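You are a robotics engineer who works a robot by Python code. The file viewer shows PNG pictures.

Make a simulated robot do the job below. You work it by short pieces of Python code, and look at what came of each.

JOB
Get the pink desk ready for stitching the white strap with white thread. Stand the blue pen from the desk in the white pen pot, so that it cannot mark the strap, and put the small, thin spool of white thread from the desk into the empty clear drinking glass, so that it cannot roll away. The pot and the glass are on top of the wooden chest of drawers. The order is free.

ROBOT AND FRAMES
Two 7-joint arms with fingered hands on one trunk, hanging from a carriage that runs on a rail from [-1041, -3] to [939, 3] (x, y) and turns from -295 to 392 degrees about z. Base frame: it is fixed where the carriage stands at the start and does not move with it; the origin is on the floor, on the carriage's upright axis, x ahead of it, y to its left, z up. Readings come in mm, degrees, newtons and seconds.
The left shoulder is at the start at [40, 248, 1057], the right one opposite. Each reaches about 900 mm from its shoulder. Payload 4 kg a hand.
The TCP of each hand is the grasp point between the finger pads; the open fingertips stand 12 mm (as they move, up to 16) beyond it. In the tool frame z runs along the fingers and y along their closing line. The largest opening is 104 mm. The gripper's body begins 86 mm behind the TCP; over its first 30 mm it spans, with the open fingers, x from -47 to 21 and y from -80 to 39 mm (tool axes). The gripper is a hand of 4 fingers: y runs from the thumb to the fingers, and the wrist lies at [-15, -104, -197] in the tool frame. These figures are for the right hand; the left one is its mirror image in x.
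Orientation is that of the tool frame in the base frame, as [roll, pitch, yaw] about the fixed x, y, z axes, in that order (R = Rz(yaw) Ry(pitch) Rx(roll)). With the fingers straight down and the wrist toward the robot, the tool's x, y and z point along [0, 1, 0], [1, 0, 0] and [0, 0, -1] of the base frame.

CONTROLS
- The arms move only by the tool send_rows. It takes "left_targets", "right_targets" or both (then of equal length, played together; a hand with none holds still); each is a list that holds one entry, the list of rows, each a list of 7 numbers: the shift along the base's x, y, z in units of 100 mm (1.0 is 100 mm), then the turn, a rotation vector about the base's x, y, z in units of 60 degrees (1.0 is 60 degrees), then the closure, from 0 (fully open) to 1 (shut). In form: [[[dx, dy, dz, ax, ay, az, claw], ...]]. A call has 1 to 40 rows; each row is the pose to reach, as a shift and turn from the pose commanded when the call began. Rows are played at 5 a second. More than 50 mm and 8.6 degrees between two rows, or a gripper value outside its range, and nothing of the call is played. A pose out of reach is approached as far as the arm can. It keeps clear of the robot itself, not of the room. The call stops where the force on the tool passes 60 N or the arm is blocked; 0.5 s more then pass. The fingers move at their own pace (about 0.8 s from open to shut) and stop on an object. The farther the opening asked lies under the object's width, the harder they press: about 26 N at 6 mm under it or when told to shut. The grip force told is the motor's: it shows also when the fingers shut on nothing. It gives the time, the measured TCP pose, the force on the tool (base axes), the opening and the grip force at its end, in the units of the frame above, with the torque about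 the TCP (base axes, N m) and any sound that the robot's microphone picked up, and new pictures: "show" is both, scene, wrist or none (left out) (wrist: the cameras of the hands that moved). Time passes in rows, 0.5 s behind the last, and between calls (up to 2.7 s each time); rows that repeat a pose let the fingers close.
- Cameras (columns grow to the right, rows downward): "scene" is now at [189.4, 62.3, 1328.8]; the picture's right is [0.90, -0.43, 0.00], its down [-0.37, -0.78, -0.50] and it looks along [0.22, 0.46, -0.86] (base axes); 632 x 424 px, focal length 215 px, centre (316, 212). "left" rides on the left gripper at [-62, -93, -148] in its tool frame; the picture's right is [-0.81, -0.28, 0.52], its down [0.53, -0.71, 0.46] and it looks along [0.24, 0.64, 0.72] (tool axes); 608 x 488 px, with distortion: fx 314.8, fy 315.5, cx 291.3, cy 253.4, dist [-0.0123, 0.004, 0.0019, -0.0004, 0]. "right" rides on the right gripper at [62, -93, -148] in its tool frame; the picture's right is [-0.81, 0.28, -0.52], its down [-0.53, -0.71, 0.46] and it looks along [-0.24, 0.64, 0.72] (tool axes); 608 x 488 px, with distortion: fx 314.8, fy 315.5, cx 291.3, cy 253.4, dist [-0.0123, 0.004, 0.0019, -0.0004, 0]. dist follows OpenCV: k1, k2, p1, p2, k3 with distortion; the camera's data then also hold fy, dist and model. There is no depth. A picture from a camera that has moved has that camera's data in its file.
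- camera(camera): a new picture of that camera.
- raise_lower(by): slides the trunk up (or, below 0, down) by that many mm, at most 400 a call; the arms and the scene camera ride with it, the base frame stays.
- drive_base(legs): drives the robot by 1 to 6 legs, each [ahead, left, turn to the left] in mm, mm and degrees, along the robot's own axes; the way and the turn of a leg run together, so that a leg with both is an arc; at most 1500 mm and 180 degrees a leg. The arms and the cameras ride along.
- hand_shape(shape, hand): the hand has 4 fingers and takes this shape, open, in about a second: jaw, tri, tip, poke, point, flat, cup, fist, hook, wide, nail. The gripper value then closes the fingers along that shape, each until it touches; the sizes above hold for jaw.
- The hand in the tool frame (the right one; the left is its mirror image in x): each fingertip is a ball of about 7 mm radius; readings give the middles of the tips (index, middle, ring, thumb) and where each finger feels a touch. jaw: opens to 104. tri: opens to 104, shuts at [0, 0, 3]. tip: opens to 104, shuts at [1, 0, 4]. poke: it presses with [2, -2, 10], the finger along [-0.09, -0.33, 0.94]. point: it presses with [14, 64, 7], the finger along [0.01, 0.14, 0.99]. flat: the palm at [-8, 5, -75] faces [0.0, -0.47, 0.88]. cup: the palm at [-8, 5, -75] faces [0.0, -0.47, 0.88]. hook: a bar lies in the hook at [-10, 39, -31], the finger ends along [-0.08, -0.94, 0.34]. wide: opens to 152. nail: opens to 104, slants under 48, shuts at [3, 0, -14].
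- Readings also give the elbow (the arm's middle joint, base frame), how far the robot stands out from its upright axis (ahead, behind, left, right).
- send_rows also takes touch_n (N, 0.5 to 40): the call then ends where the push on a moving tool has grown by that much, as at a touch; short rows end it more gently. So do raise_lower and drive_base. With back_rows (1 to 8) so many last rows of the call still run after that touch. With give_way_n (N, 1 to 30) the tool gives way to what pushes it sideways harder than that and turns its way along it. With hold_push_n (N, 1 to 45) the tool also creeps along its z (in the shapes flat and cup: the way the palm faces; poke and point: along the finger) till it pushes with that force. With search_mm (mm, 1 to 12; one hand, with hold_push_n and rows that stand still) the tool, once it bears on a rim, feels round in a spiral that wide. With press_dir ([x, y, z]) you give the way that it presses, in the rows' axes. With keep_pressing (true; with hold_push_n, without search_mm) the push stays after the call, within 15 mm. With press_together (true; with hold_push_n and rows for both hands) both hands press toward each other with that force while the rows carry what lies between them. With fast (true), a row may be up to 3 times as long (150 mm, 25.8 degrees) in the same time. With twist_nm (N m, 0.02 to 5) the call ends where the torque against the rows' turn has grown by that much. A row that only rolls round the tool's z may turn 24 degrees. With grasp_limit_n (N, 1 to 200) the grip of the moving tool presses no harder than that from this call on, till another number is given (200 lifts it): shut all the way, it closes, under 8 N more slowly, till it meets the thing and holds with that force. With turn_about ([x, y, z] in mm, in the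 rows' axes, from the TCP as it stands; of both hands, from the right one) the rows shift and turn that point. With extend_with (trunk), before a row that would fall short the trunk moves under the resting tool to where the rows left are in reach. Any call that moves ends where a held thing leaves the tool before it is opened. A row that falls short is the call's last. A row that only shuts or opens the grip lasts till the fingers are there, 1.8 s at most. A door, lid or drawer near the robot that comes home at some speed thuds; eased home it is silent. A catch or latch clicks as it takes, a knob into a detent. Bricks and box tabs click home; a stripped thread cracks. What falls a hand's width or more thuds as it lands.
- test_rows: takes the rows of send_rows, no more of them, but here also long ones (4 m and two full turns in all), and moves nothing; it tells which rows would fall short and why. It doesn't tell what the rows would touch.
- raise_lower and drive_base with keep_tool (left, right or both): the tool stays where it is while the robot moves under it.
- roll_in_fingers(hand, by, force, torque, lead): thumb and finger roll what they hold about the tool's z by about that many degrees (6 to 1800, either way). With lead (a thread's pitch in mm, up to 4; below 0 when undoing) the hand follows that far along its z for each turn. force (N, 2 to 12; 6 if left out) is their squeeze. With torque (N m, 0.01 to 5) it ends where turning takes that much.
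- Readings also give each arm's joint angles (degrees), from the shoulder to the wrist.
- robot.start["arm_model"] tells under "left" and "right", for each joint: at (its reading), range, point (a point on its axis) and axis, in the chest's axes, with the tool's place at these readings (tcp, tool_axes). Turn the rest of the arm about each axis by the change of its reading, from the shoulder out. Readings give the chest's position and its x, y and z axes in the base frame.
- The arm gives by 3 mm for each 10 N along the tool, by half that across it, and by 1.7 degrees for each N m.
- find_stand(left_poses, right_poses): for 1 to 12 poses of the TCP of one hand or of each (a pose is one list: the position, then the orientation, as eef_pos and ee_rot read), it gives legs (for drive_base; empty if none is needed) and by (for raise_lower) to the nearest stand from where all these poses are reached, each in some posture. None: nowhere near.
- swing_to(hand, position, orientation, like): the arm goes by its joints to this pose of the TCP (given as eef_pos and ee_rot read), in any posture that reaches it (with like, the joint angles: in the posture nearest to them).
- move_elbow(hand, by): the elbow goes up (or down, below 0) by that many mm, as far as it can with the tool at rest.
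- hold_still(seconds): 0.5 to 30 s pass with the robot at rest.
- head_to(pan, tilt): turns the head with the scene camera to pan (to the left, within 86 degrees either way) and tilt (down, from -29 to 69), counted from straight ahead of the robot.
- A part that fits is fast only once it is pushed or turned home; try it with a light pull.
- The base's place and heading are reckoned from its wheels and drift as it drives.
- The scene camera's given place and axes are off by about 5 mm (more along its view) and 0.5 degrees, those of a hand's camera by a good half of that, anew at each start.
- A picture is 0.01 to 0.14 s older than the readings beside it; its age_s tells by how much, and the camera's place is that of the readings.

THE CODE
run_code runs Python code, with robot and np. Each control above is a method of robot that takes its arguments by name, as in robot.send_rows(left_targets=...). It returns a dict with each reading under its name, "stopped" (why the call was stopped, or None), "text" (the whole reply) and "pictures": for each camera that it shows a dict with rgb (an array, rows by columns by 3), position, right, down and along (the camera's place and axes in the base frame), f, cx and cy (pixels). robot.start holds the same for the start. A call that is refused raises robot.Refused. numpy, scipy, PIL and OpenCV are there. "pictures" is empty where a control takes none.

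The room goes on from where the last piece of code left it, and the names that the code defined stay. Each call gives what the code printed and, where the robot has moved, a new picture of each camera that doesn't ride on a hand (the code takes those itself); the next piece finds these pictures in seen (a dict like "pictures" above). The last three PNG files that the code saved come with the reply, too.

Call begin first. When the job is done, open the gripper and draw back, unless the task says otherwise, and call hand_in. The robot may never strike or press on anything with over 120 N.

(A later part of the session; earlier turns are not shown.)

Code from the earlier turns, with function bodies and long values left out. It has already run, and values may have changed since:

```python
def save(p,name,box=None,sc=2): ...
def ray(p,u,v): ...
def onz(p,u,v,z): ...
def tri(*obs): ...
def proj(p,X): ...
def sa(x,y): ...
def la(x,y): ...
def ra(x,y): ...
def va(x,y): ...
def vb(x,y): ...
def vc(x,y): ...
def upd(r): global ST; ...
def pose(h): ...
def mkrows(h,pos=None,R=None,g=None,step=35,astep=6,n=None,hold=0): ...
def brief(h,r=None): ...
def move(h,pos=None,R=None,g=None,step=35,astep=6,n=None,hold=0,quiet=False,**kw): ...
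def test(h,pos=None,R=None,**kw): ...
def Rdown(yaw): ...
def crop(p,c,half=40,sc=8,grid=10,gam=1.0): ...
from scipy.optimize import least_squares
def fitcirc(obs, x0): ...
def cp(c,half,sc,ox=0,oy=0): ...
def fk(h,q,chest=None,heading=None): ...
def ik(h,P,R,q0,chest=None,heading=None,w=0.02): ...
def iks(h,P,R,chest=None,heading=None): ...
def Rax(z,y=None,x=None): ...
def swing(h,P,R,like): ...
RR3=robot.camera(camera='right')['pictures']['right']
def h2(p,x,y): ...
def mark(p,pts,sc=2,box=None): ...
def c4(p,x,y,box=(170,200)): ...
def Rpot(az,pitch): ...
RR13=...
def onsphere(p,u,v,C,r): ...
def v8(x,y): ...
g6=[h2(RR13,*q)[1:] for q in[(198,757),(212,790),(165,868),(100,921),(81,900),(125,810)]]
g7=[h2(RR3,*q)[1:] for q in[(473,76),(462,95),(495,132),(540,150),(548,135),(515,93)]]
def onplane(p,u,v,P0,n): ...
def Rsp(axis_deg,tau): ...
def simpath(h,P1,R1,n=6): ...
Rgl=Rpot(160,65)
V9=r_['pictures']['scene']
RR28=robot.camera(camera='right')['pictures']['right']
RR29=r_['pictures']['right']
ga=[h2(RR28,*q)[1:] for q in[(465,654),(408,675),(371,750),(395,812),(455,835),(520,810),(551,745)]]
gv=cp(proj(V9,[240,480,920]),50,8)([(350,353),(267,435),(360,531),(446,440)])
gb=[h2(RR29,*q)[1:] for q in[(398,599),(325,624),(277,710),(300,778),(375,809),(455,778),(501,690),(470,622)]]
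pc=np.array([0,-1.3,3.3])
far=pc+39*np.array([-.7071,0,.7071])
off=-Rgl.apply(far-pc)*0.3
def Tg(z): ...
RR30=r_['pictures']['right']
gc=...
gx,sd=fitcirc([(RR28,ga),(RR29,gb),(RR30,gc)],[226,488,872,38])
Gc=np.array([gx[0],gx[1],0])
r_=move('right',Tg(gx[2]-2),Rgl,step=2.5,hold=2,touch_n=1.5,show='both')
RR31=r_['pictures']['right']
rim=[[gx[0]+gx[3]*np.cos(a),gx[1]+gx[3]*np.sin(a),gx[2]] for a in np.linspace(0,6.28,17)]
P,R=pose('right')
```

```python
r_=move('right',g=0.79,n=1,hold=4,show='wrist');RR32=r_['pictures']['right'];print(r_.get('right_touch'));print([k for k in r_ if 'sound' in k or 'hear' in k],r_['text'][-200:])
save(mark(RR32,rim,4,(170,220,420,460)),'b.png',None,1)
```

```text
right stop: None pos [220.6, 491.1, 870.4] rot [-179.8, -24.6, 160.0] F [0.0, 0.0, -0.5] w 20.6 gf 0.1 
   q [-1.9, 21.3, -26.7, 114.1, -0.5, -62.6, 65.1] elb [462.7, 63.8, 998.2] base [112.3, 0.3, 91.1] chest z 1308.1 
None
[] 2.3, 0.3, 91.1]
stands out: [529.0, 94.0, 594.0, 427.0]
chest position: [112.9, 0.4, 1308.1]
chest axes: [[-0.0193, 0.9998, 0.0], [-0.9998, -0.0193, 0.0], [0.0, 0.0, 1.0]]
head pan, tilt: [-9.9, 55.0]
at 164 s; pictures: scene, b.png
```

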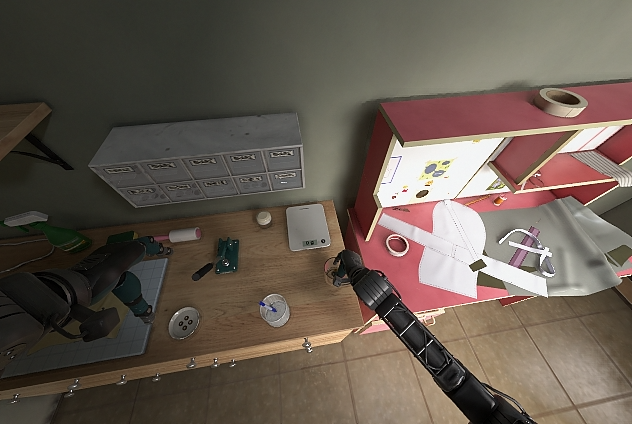

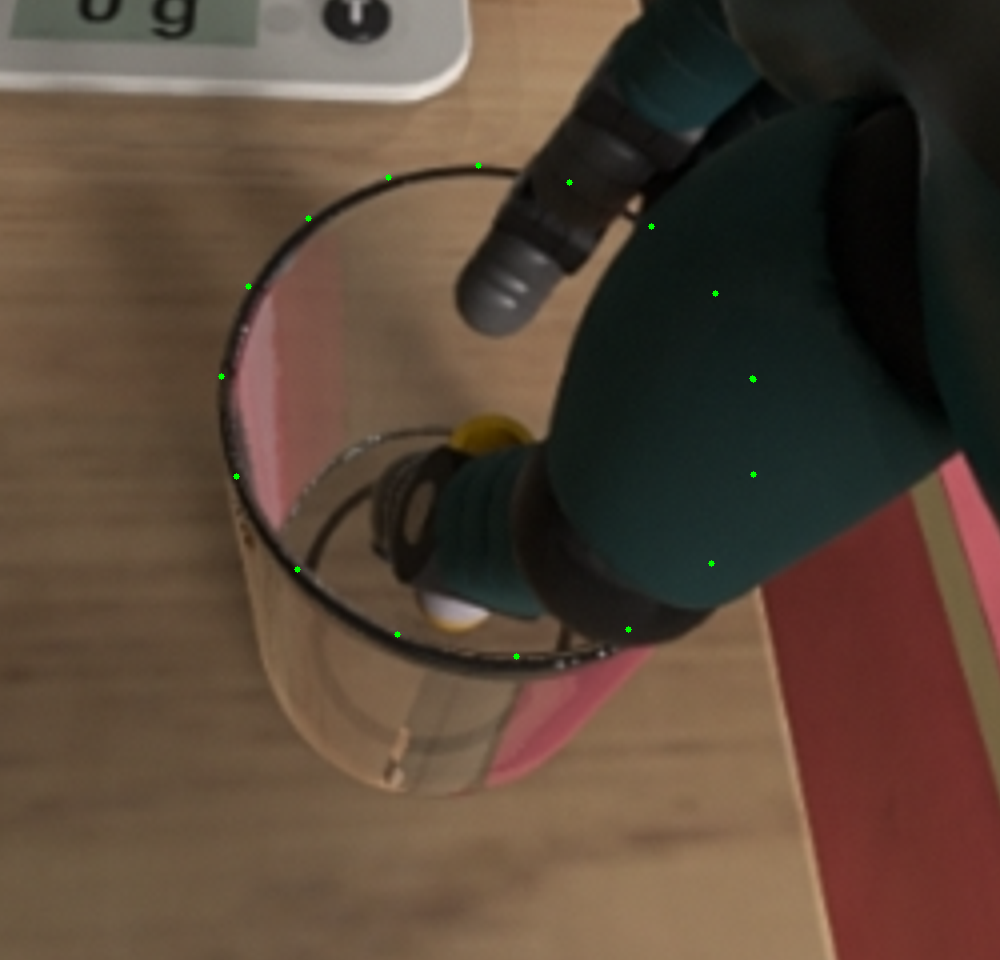

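```python
P,R=pose('right')
move('right',P+[0,0,55],step=6,touch_n=2)
r_=move('right',[275,470,965],step=15,hold=2,show='wrist');RR33=r_['pictures']['right']
move('right',[330,370,1060],step=25,g=0.0,hold=3)
upd(robot.hold_still(seconds=3))
r_=upd(robot.head_to(pan=-5,tilt=58));V10=r_['pictures']['scene']
LL7=robot.camera(camera='left')['pictures']['left']
save(np.hstack([crop(RR33,proj(RR33,[223,489,820]),80,5,grid=50,gam=.7),crop(LL7,proj(LL7,[10,391,840]),80,5,grid=50,gam=.8)]),'b.png',None,1)
save(V10,'a.png',(150,130,600,360),3.5)
print('spool in glass',tri((RR33,*proj(RR33,[223,489,800])),(V10,*proj(V10,[223,489,800])))[0])
```

```text
right stop: None pos [220.9, 490.0, 925.7] rot [-179.8, -24.6, 160.0] F [-1.0, 0.9, 0.1] w 20.6 gf 0.0 
   q [0.9, 21.7, -25.6, 120.7, 2.4, -71.3, 63.9] elb [466.0, 77.9, 1001.6] base [112.3, 0.3, 91.1] chest z 1308.2 
right stop: None pos [275.1, 471.6, 965.2] rot [-179.8, -24.6, 160.0] F [0.1, 0.3, 0.5] w 20.6 gf 0.0 
   q [-3.4, 28.6, -16.9, 129.7, 11.2, -74.5, 61.4] elb [506.4, 61.2, 1018.1] base [112.3, 0.3, 91.1] chest z 1308.2 
right stop: None pos [305.0, 417.3, 1015.0] rot [180.0, -24.8, 160.0] F [0.9, -0.6, 0.9] w 101.9 gf 0.1 
   q [-12.0, 34.6, -7.2, 143.9, 17.4, -80.0, 62.6] elb [540.2, 23.1, 1035.5] base [112.3, 0.3, 91.1] chest z 1308.3 
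spool in glass [223.  488.9 800.3]
at 173 s; pictures: scene, b.png, a.png
```

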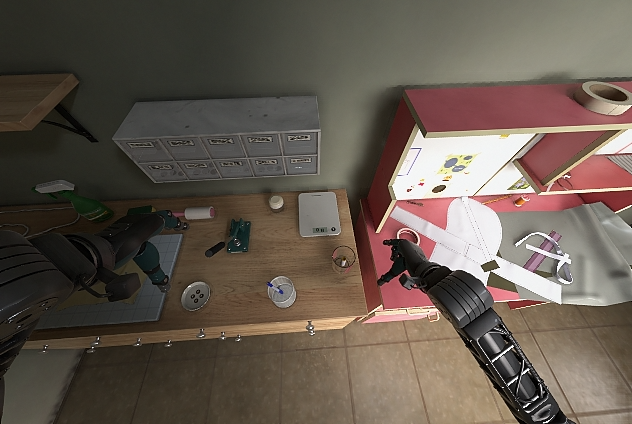

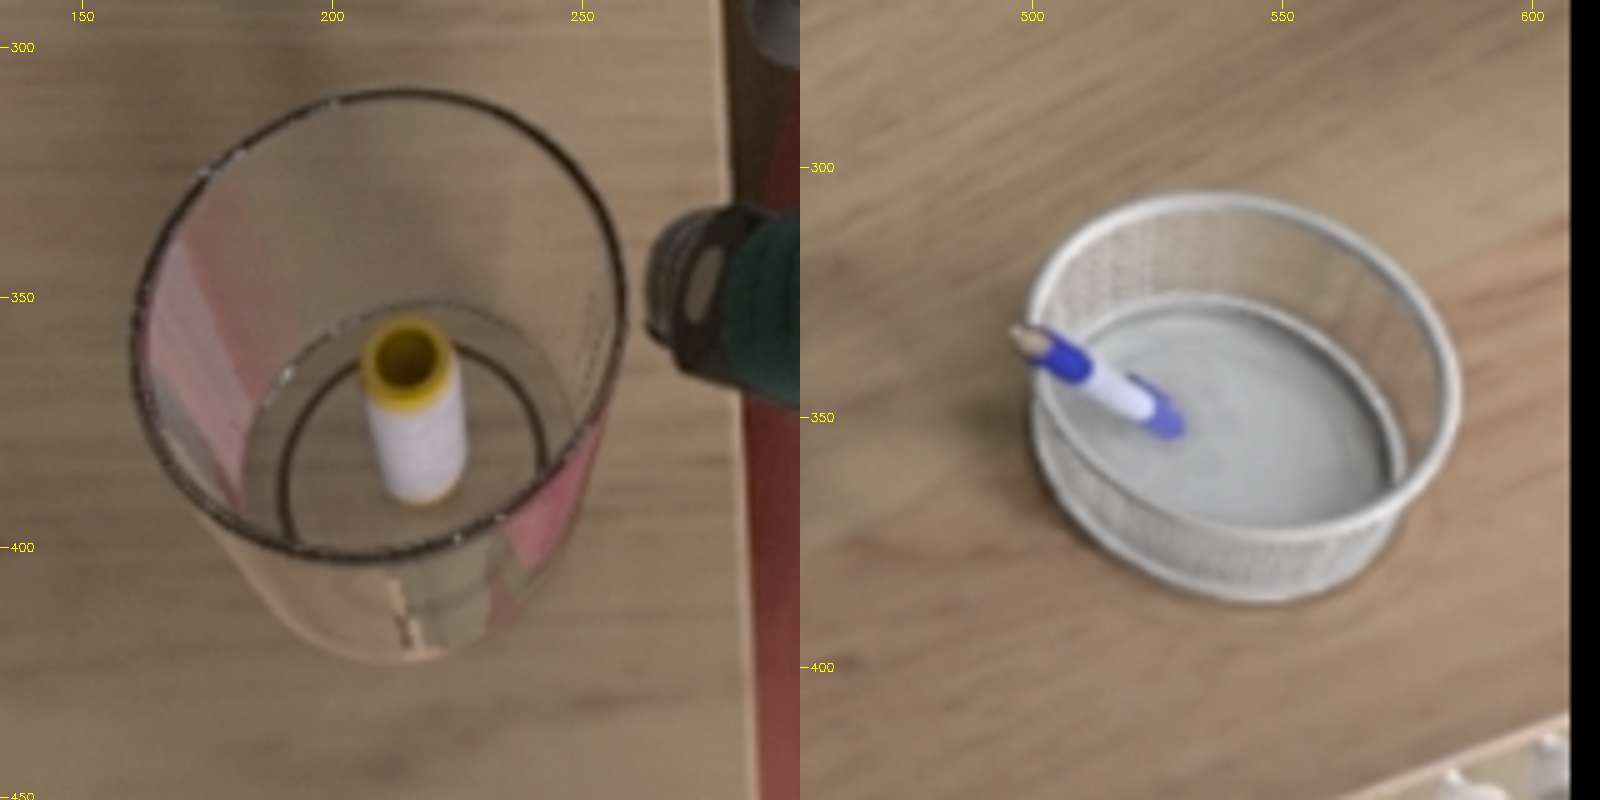

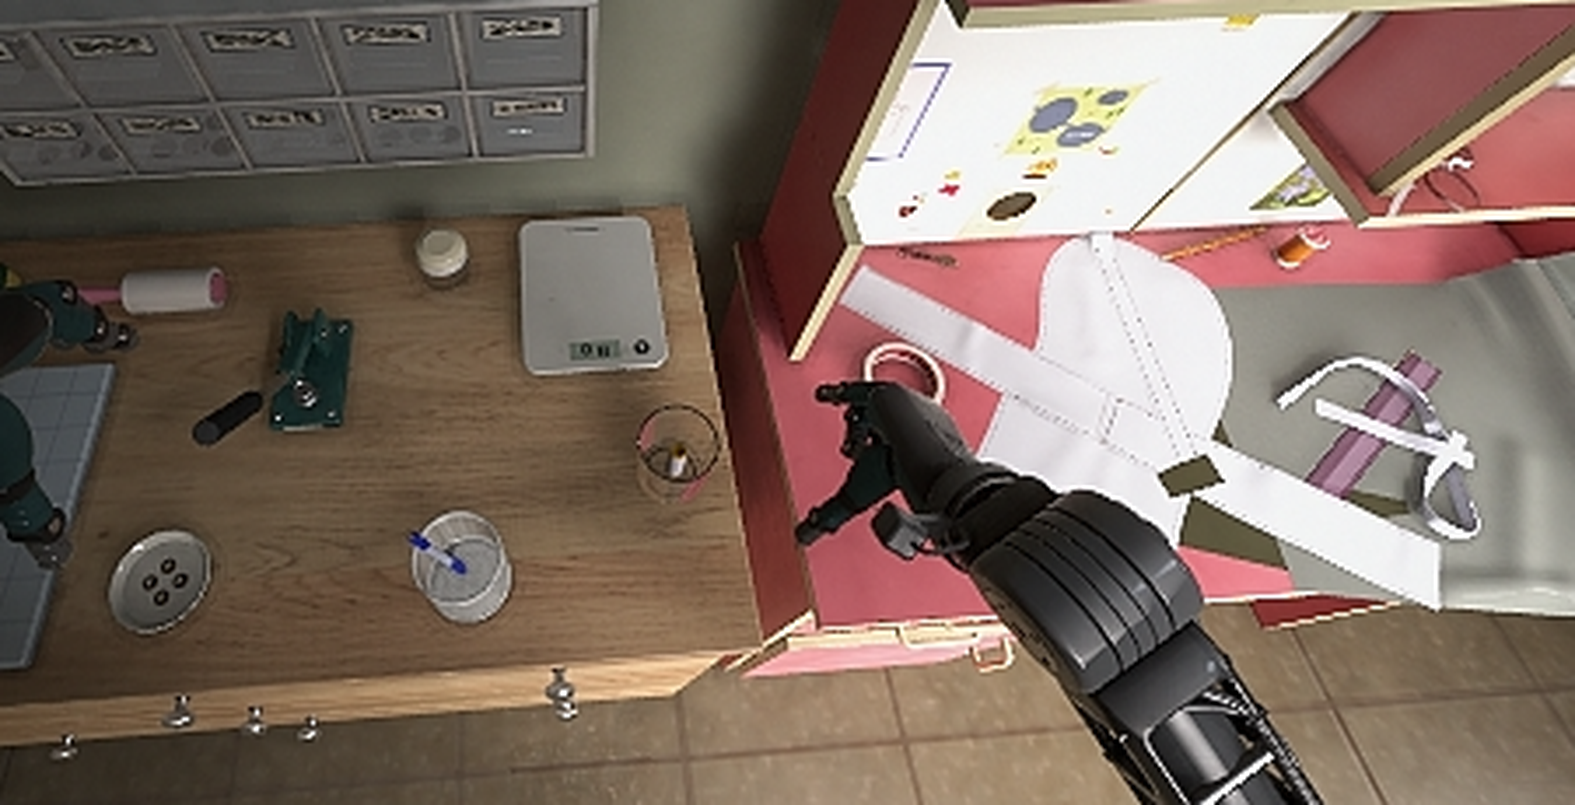

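```python
upd(robot.raise_lower(by=120));brief('right');brief('left')
V11=robot.camera(camera='scene')['pictures']['scene'];save(V11,'a.png',(200,170,520,340),4.5)
```

```text
right stop: None pos [305.3, 417.2, 1134.2] rot [-179.9, -24.7, 159.9] F [-0.5, 0.1, -0.3] w 101.9 gf 0.0 
   q [-11.7, 34.9, -7.6, 143.7, 17.5, -79.9, 62.9] elb [542.3, 22.7, 1158.6] base [112.3, 0.3, 91.1] chest z 1428.0 
left stop: None pos [-144.6, 392.0, 1319.6] rot [-180.0, 0.1, -178.8] F [-0.2, -0.4, 0.1] w 103.7 gf 0.0 
   q [37.4, 56.1, -13.4, 144.0, 59.4, -110.0, 52.7] elb [-406.3, 165.6, 1297.1] base [112.3, 0.3, 91.1] chest z 1428.0
at 175 s; pictures: scene, a.png
```

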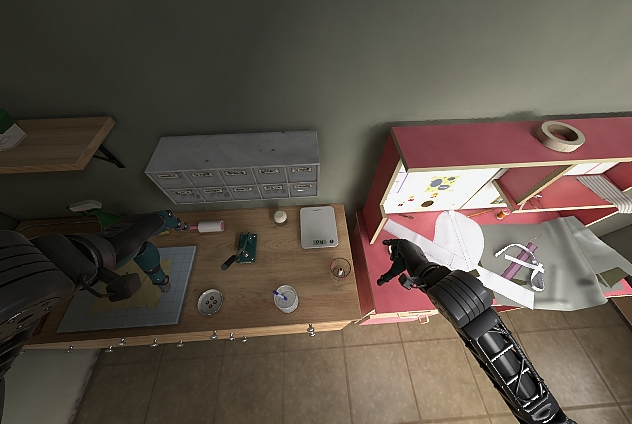

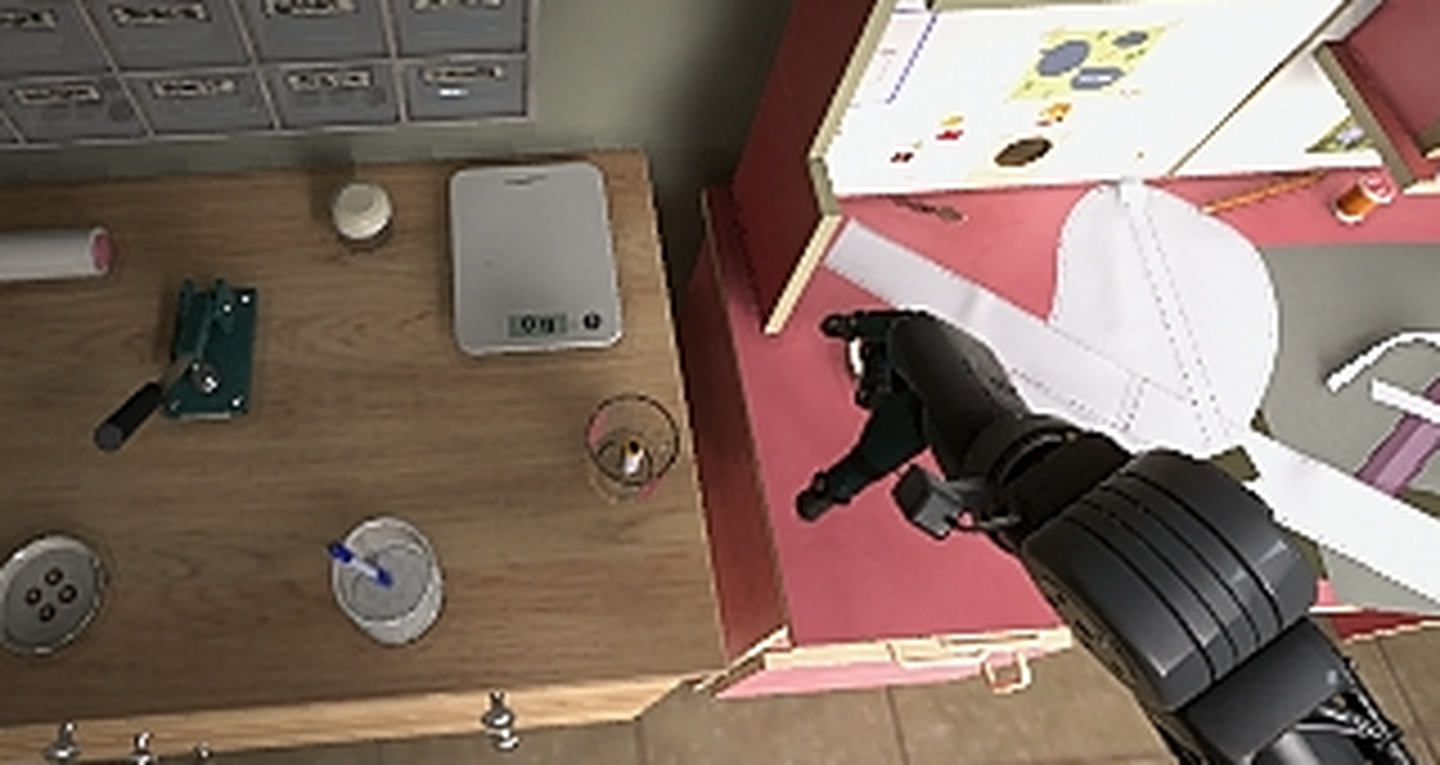

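Request:
hand_in()

```text
Handed in.
```

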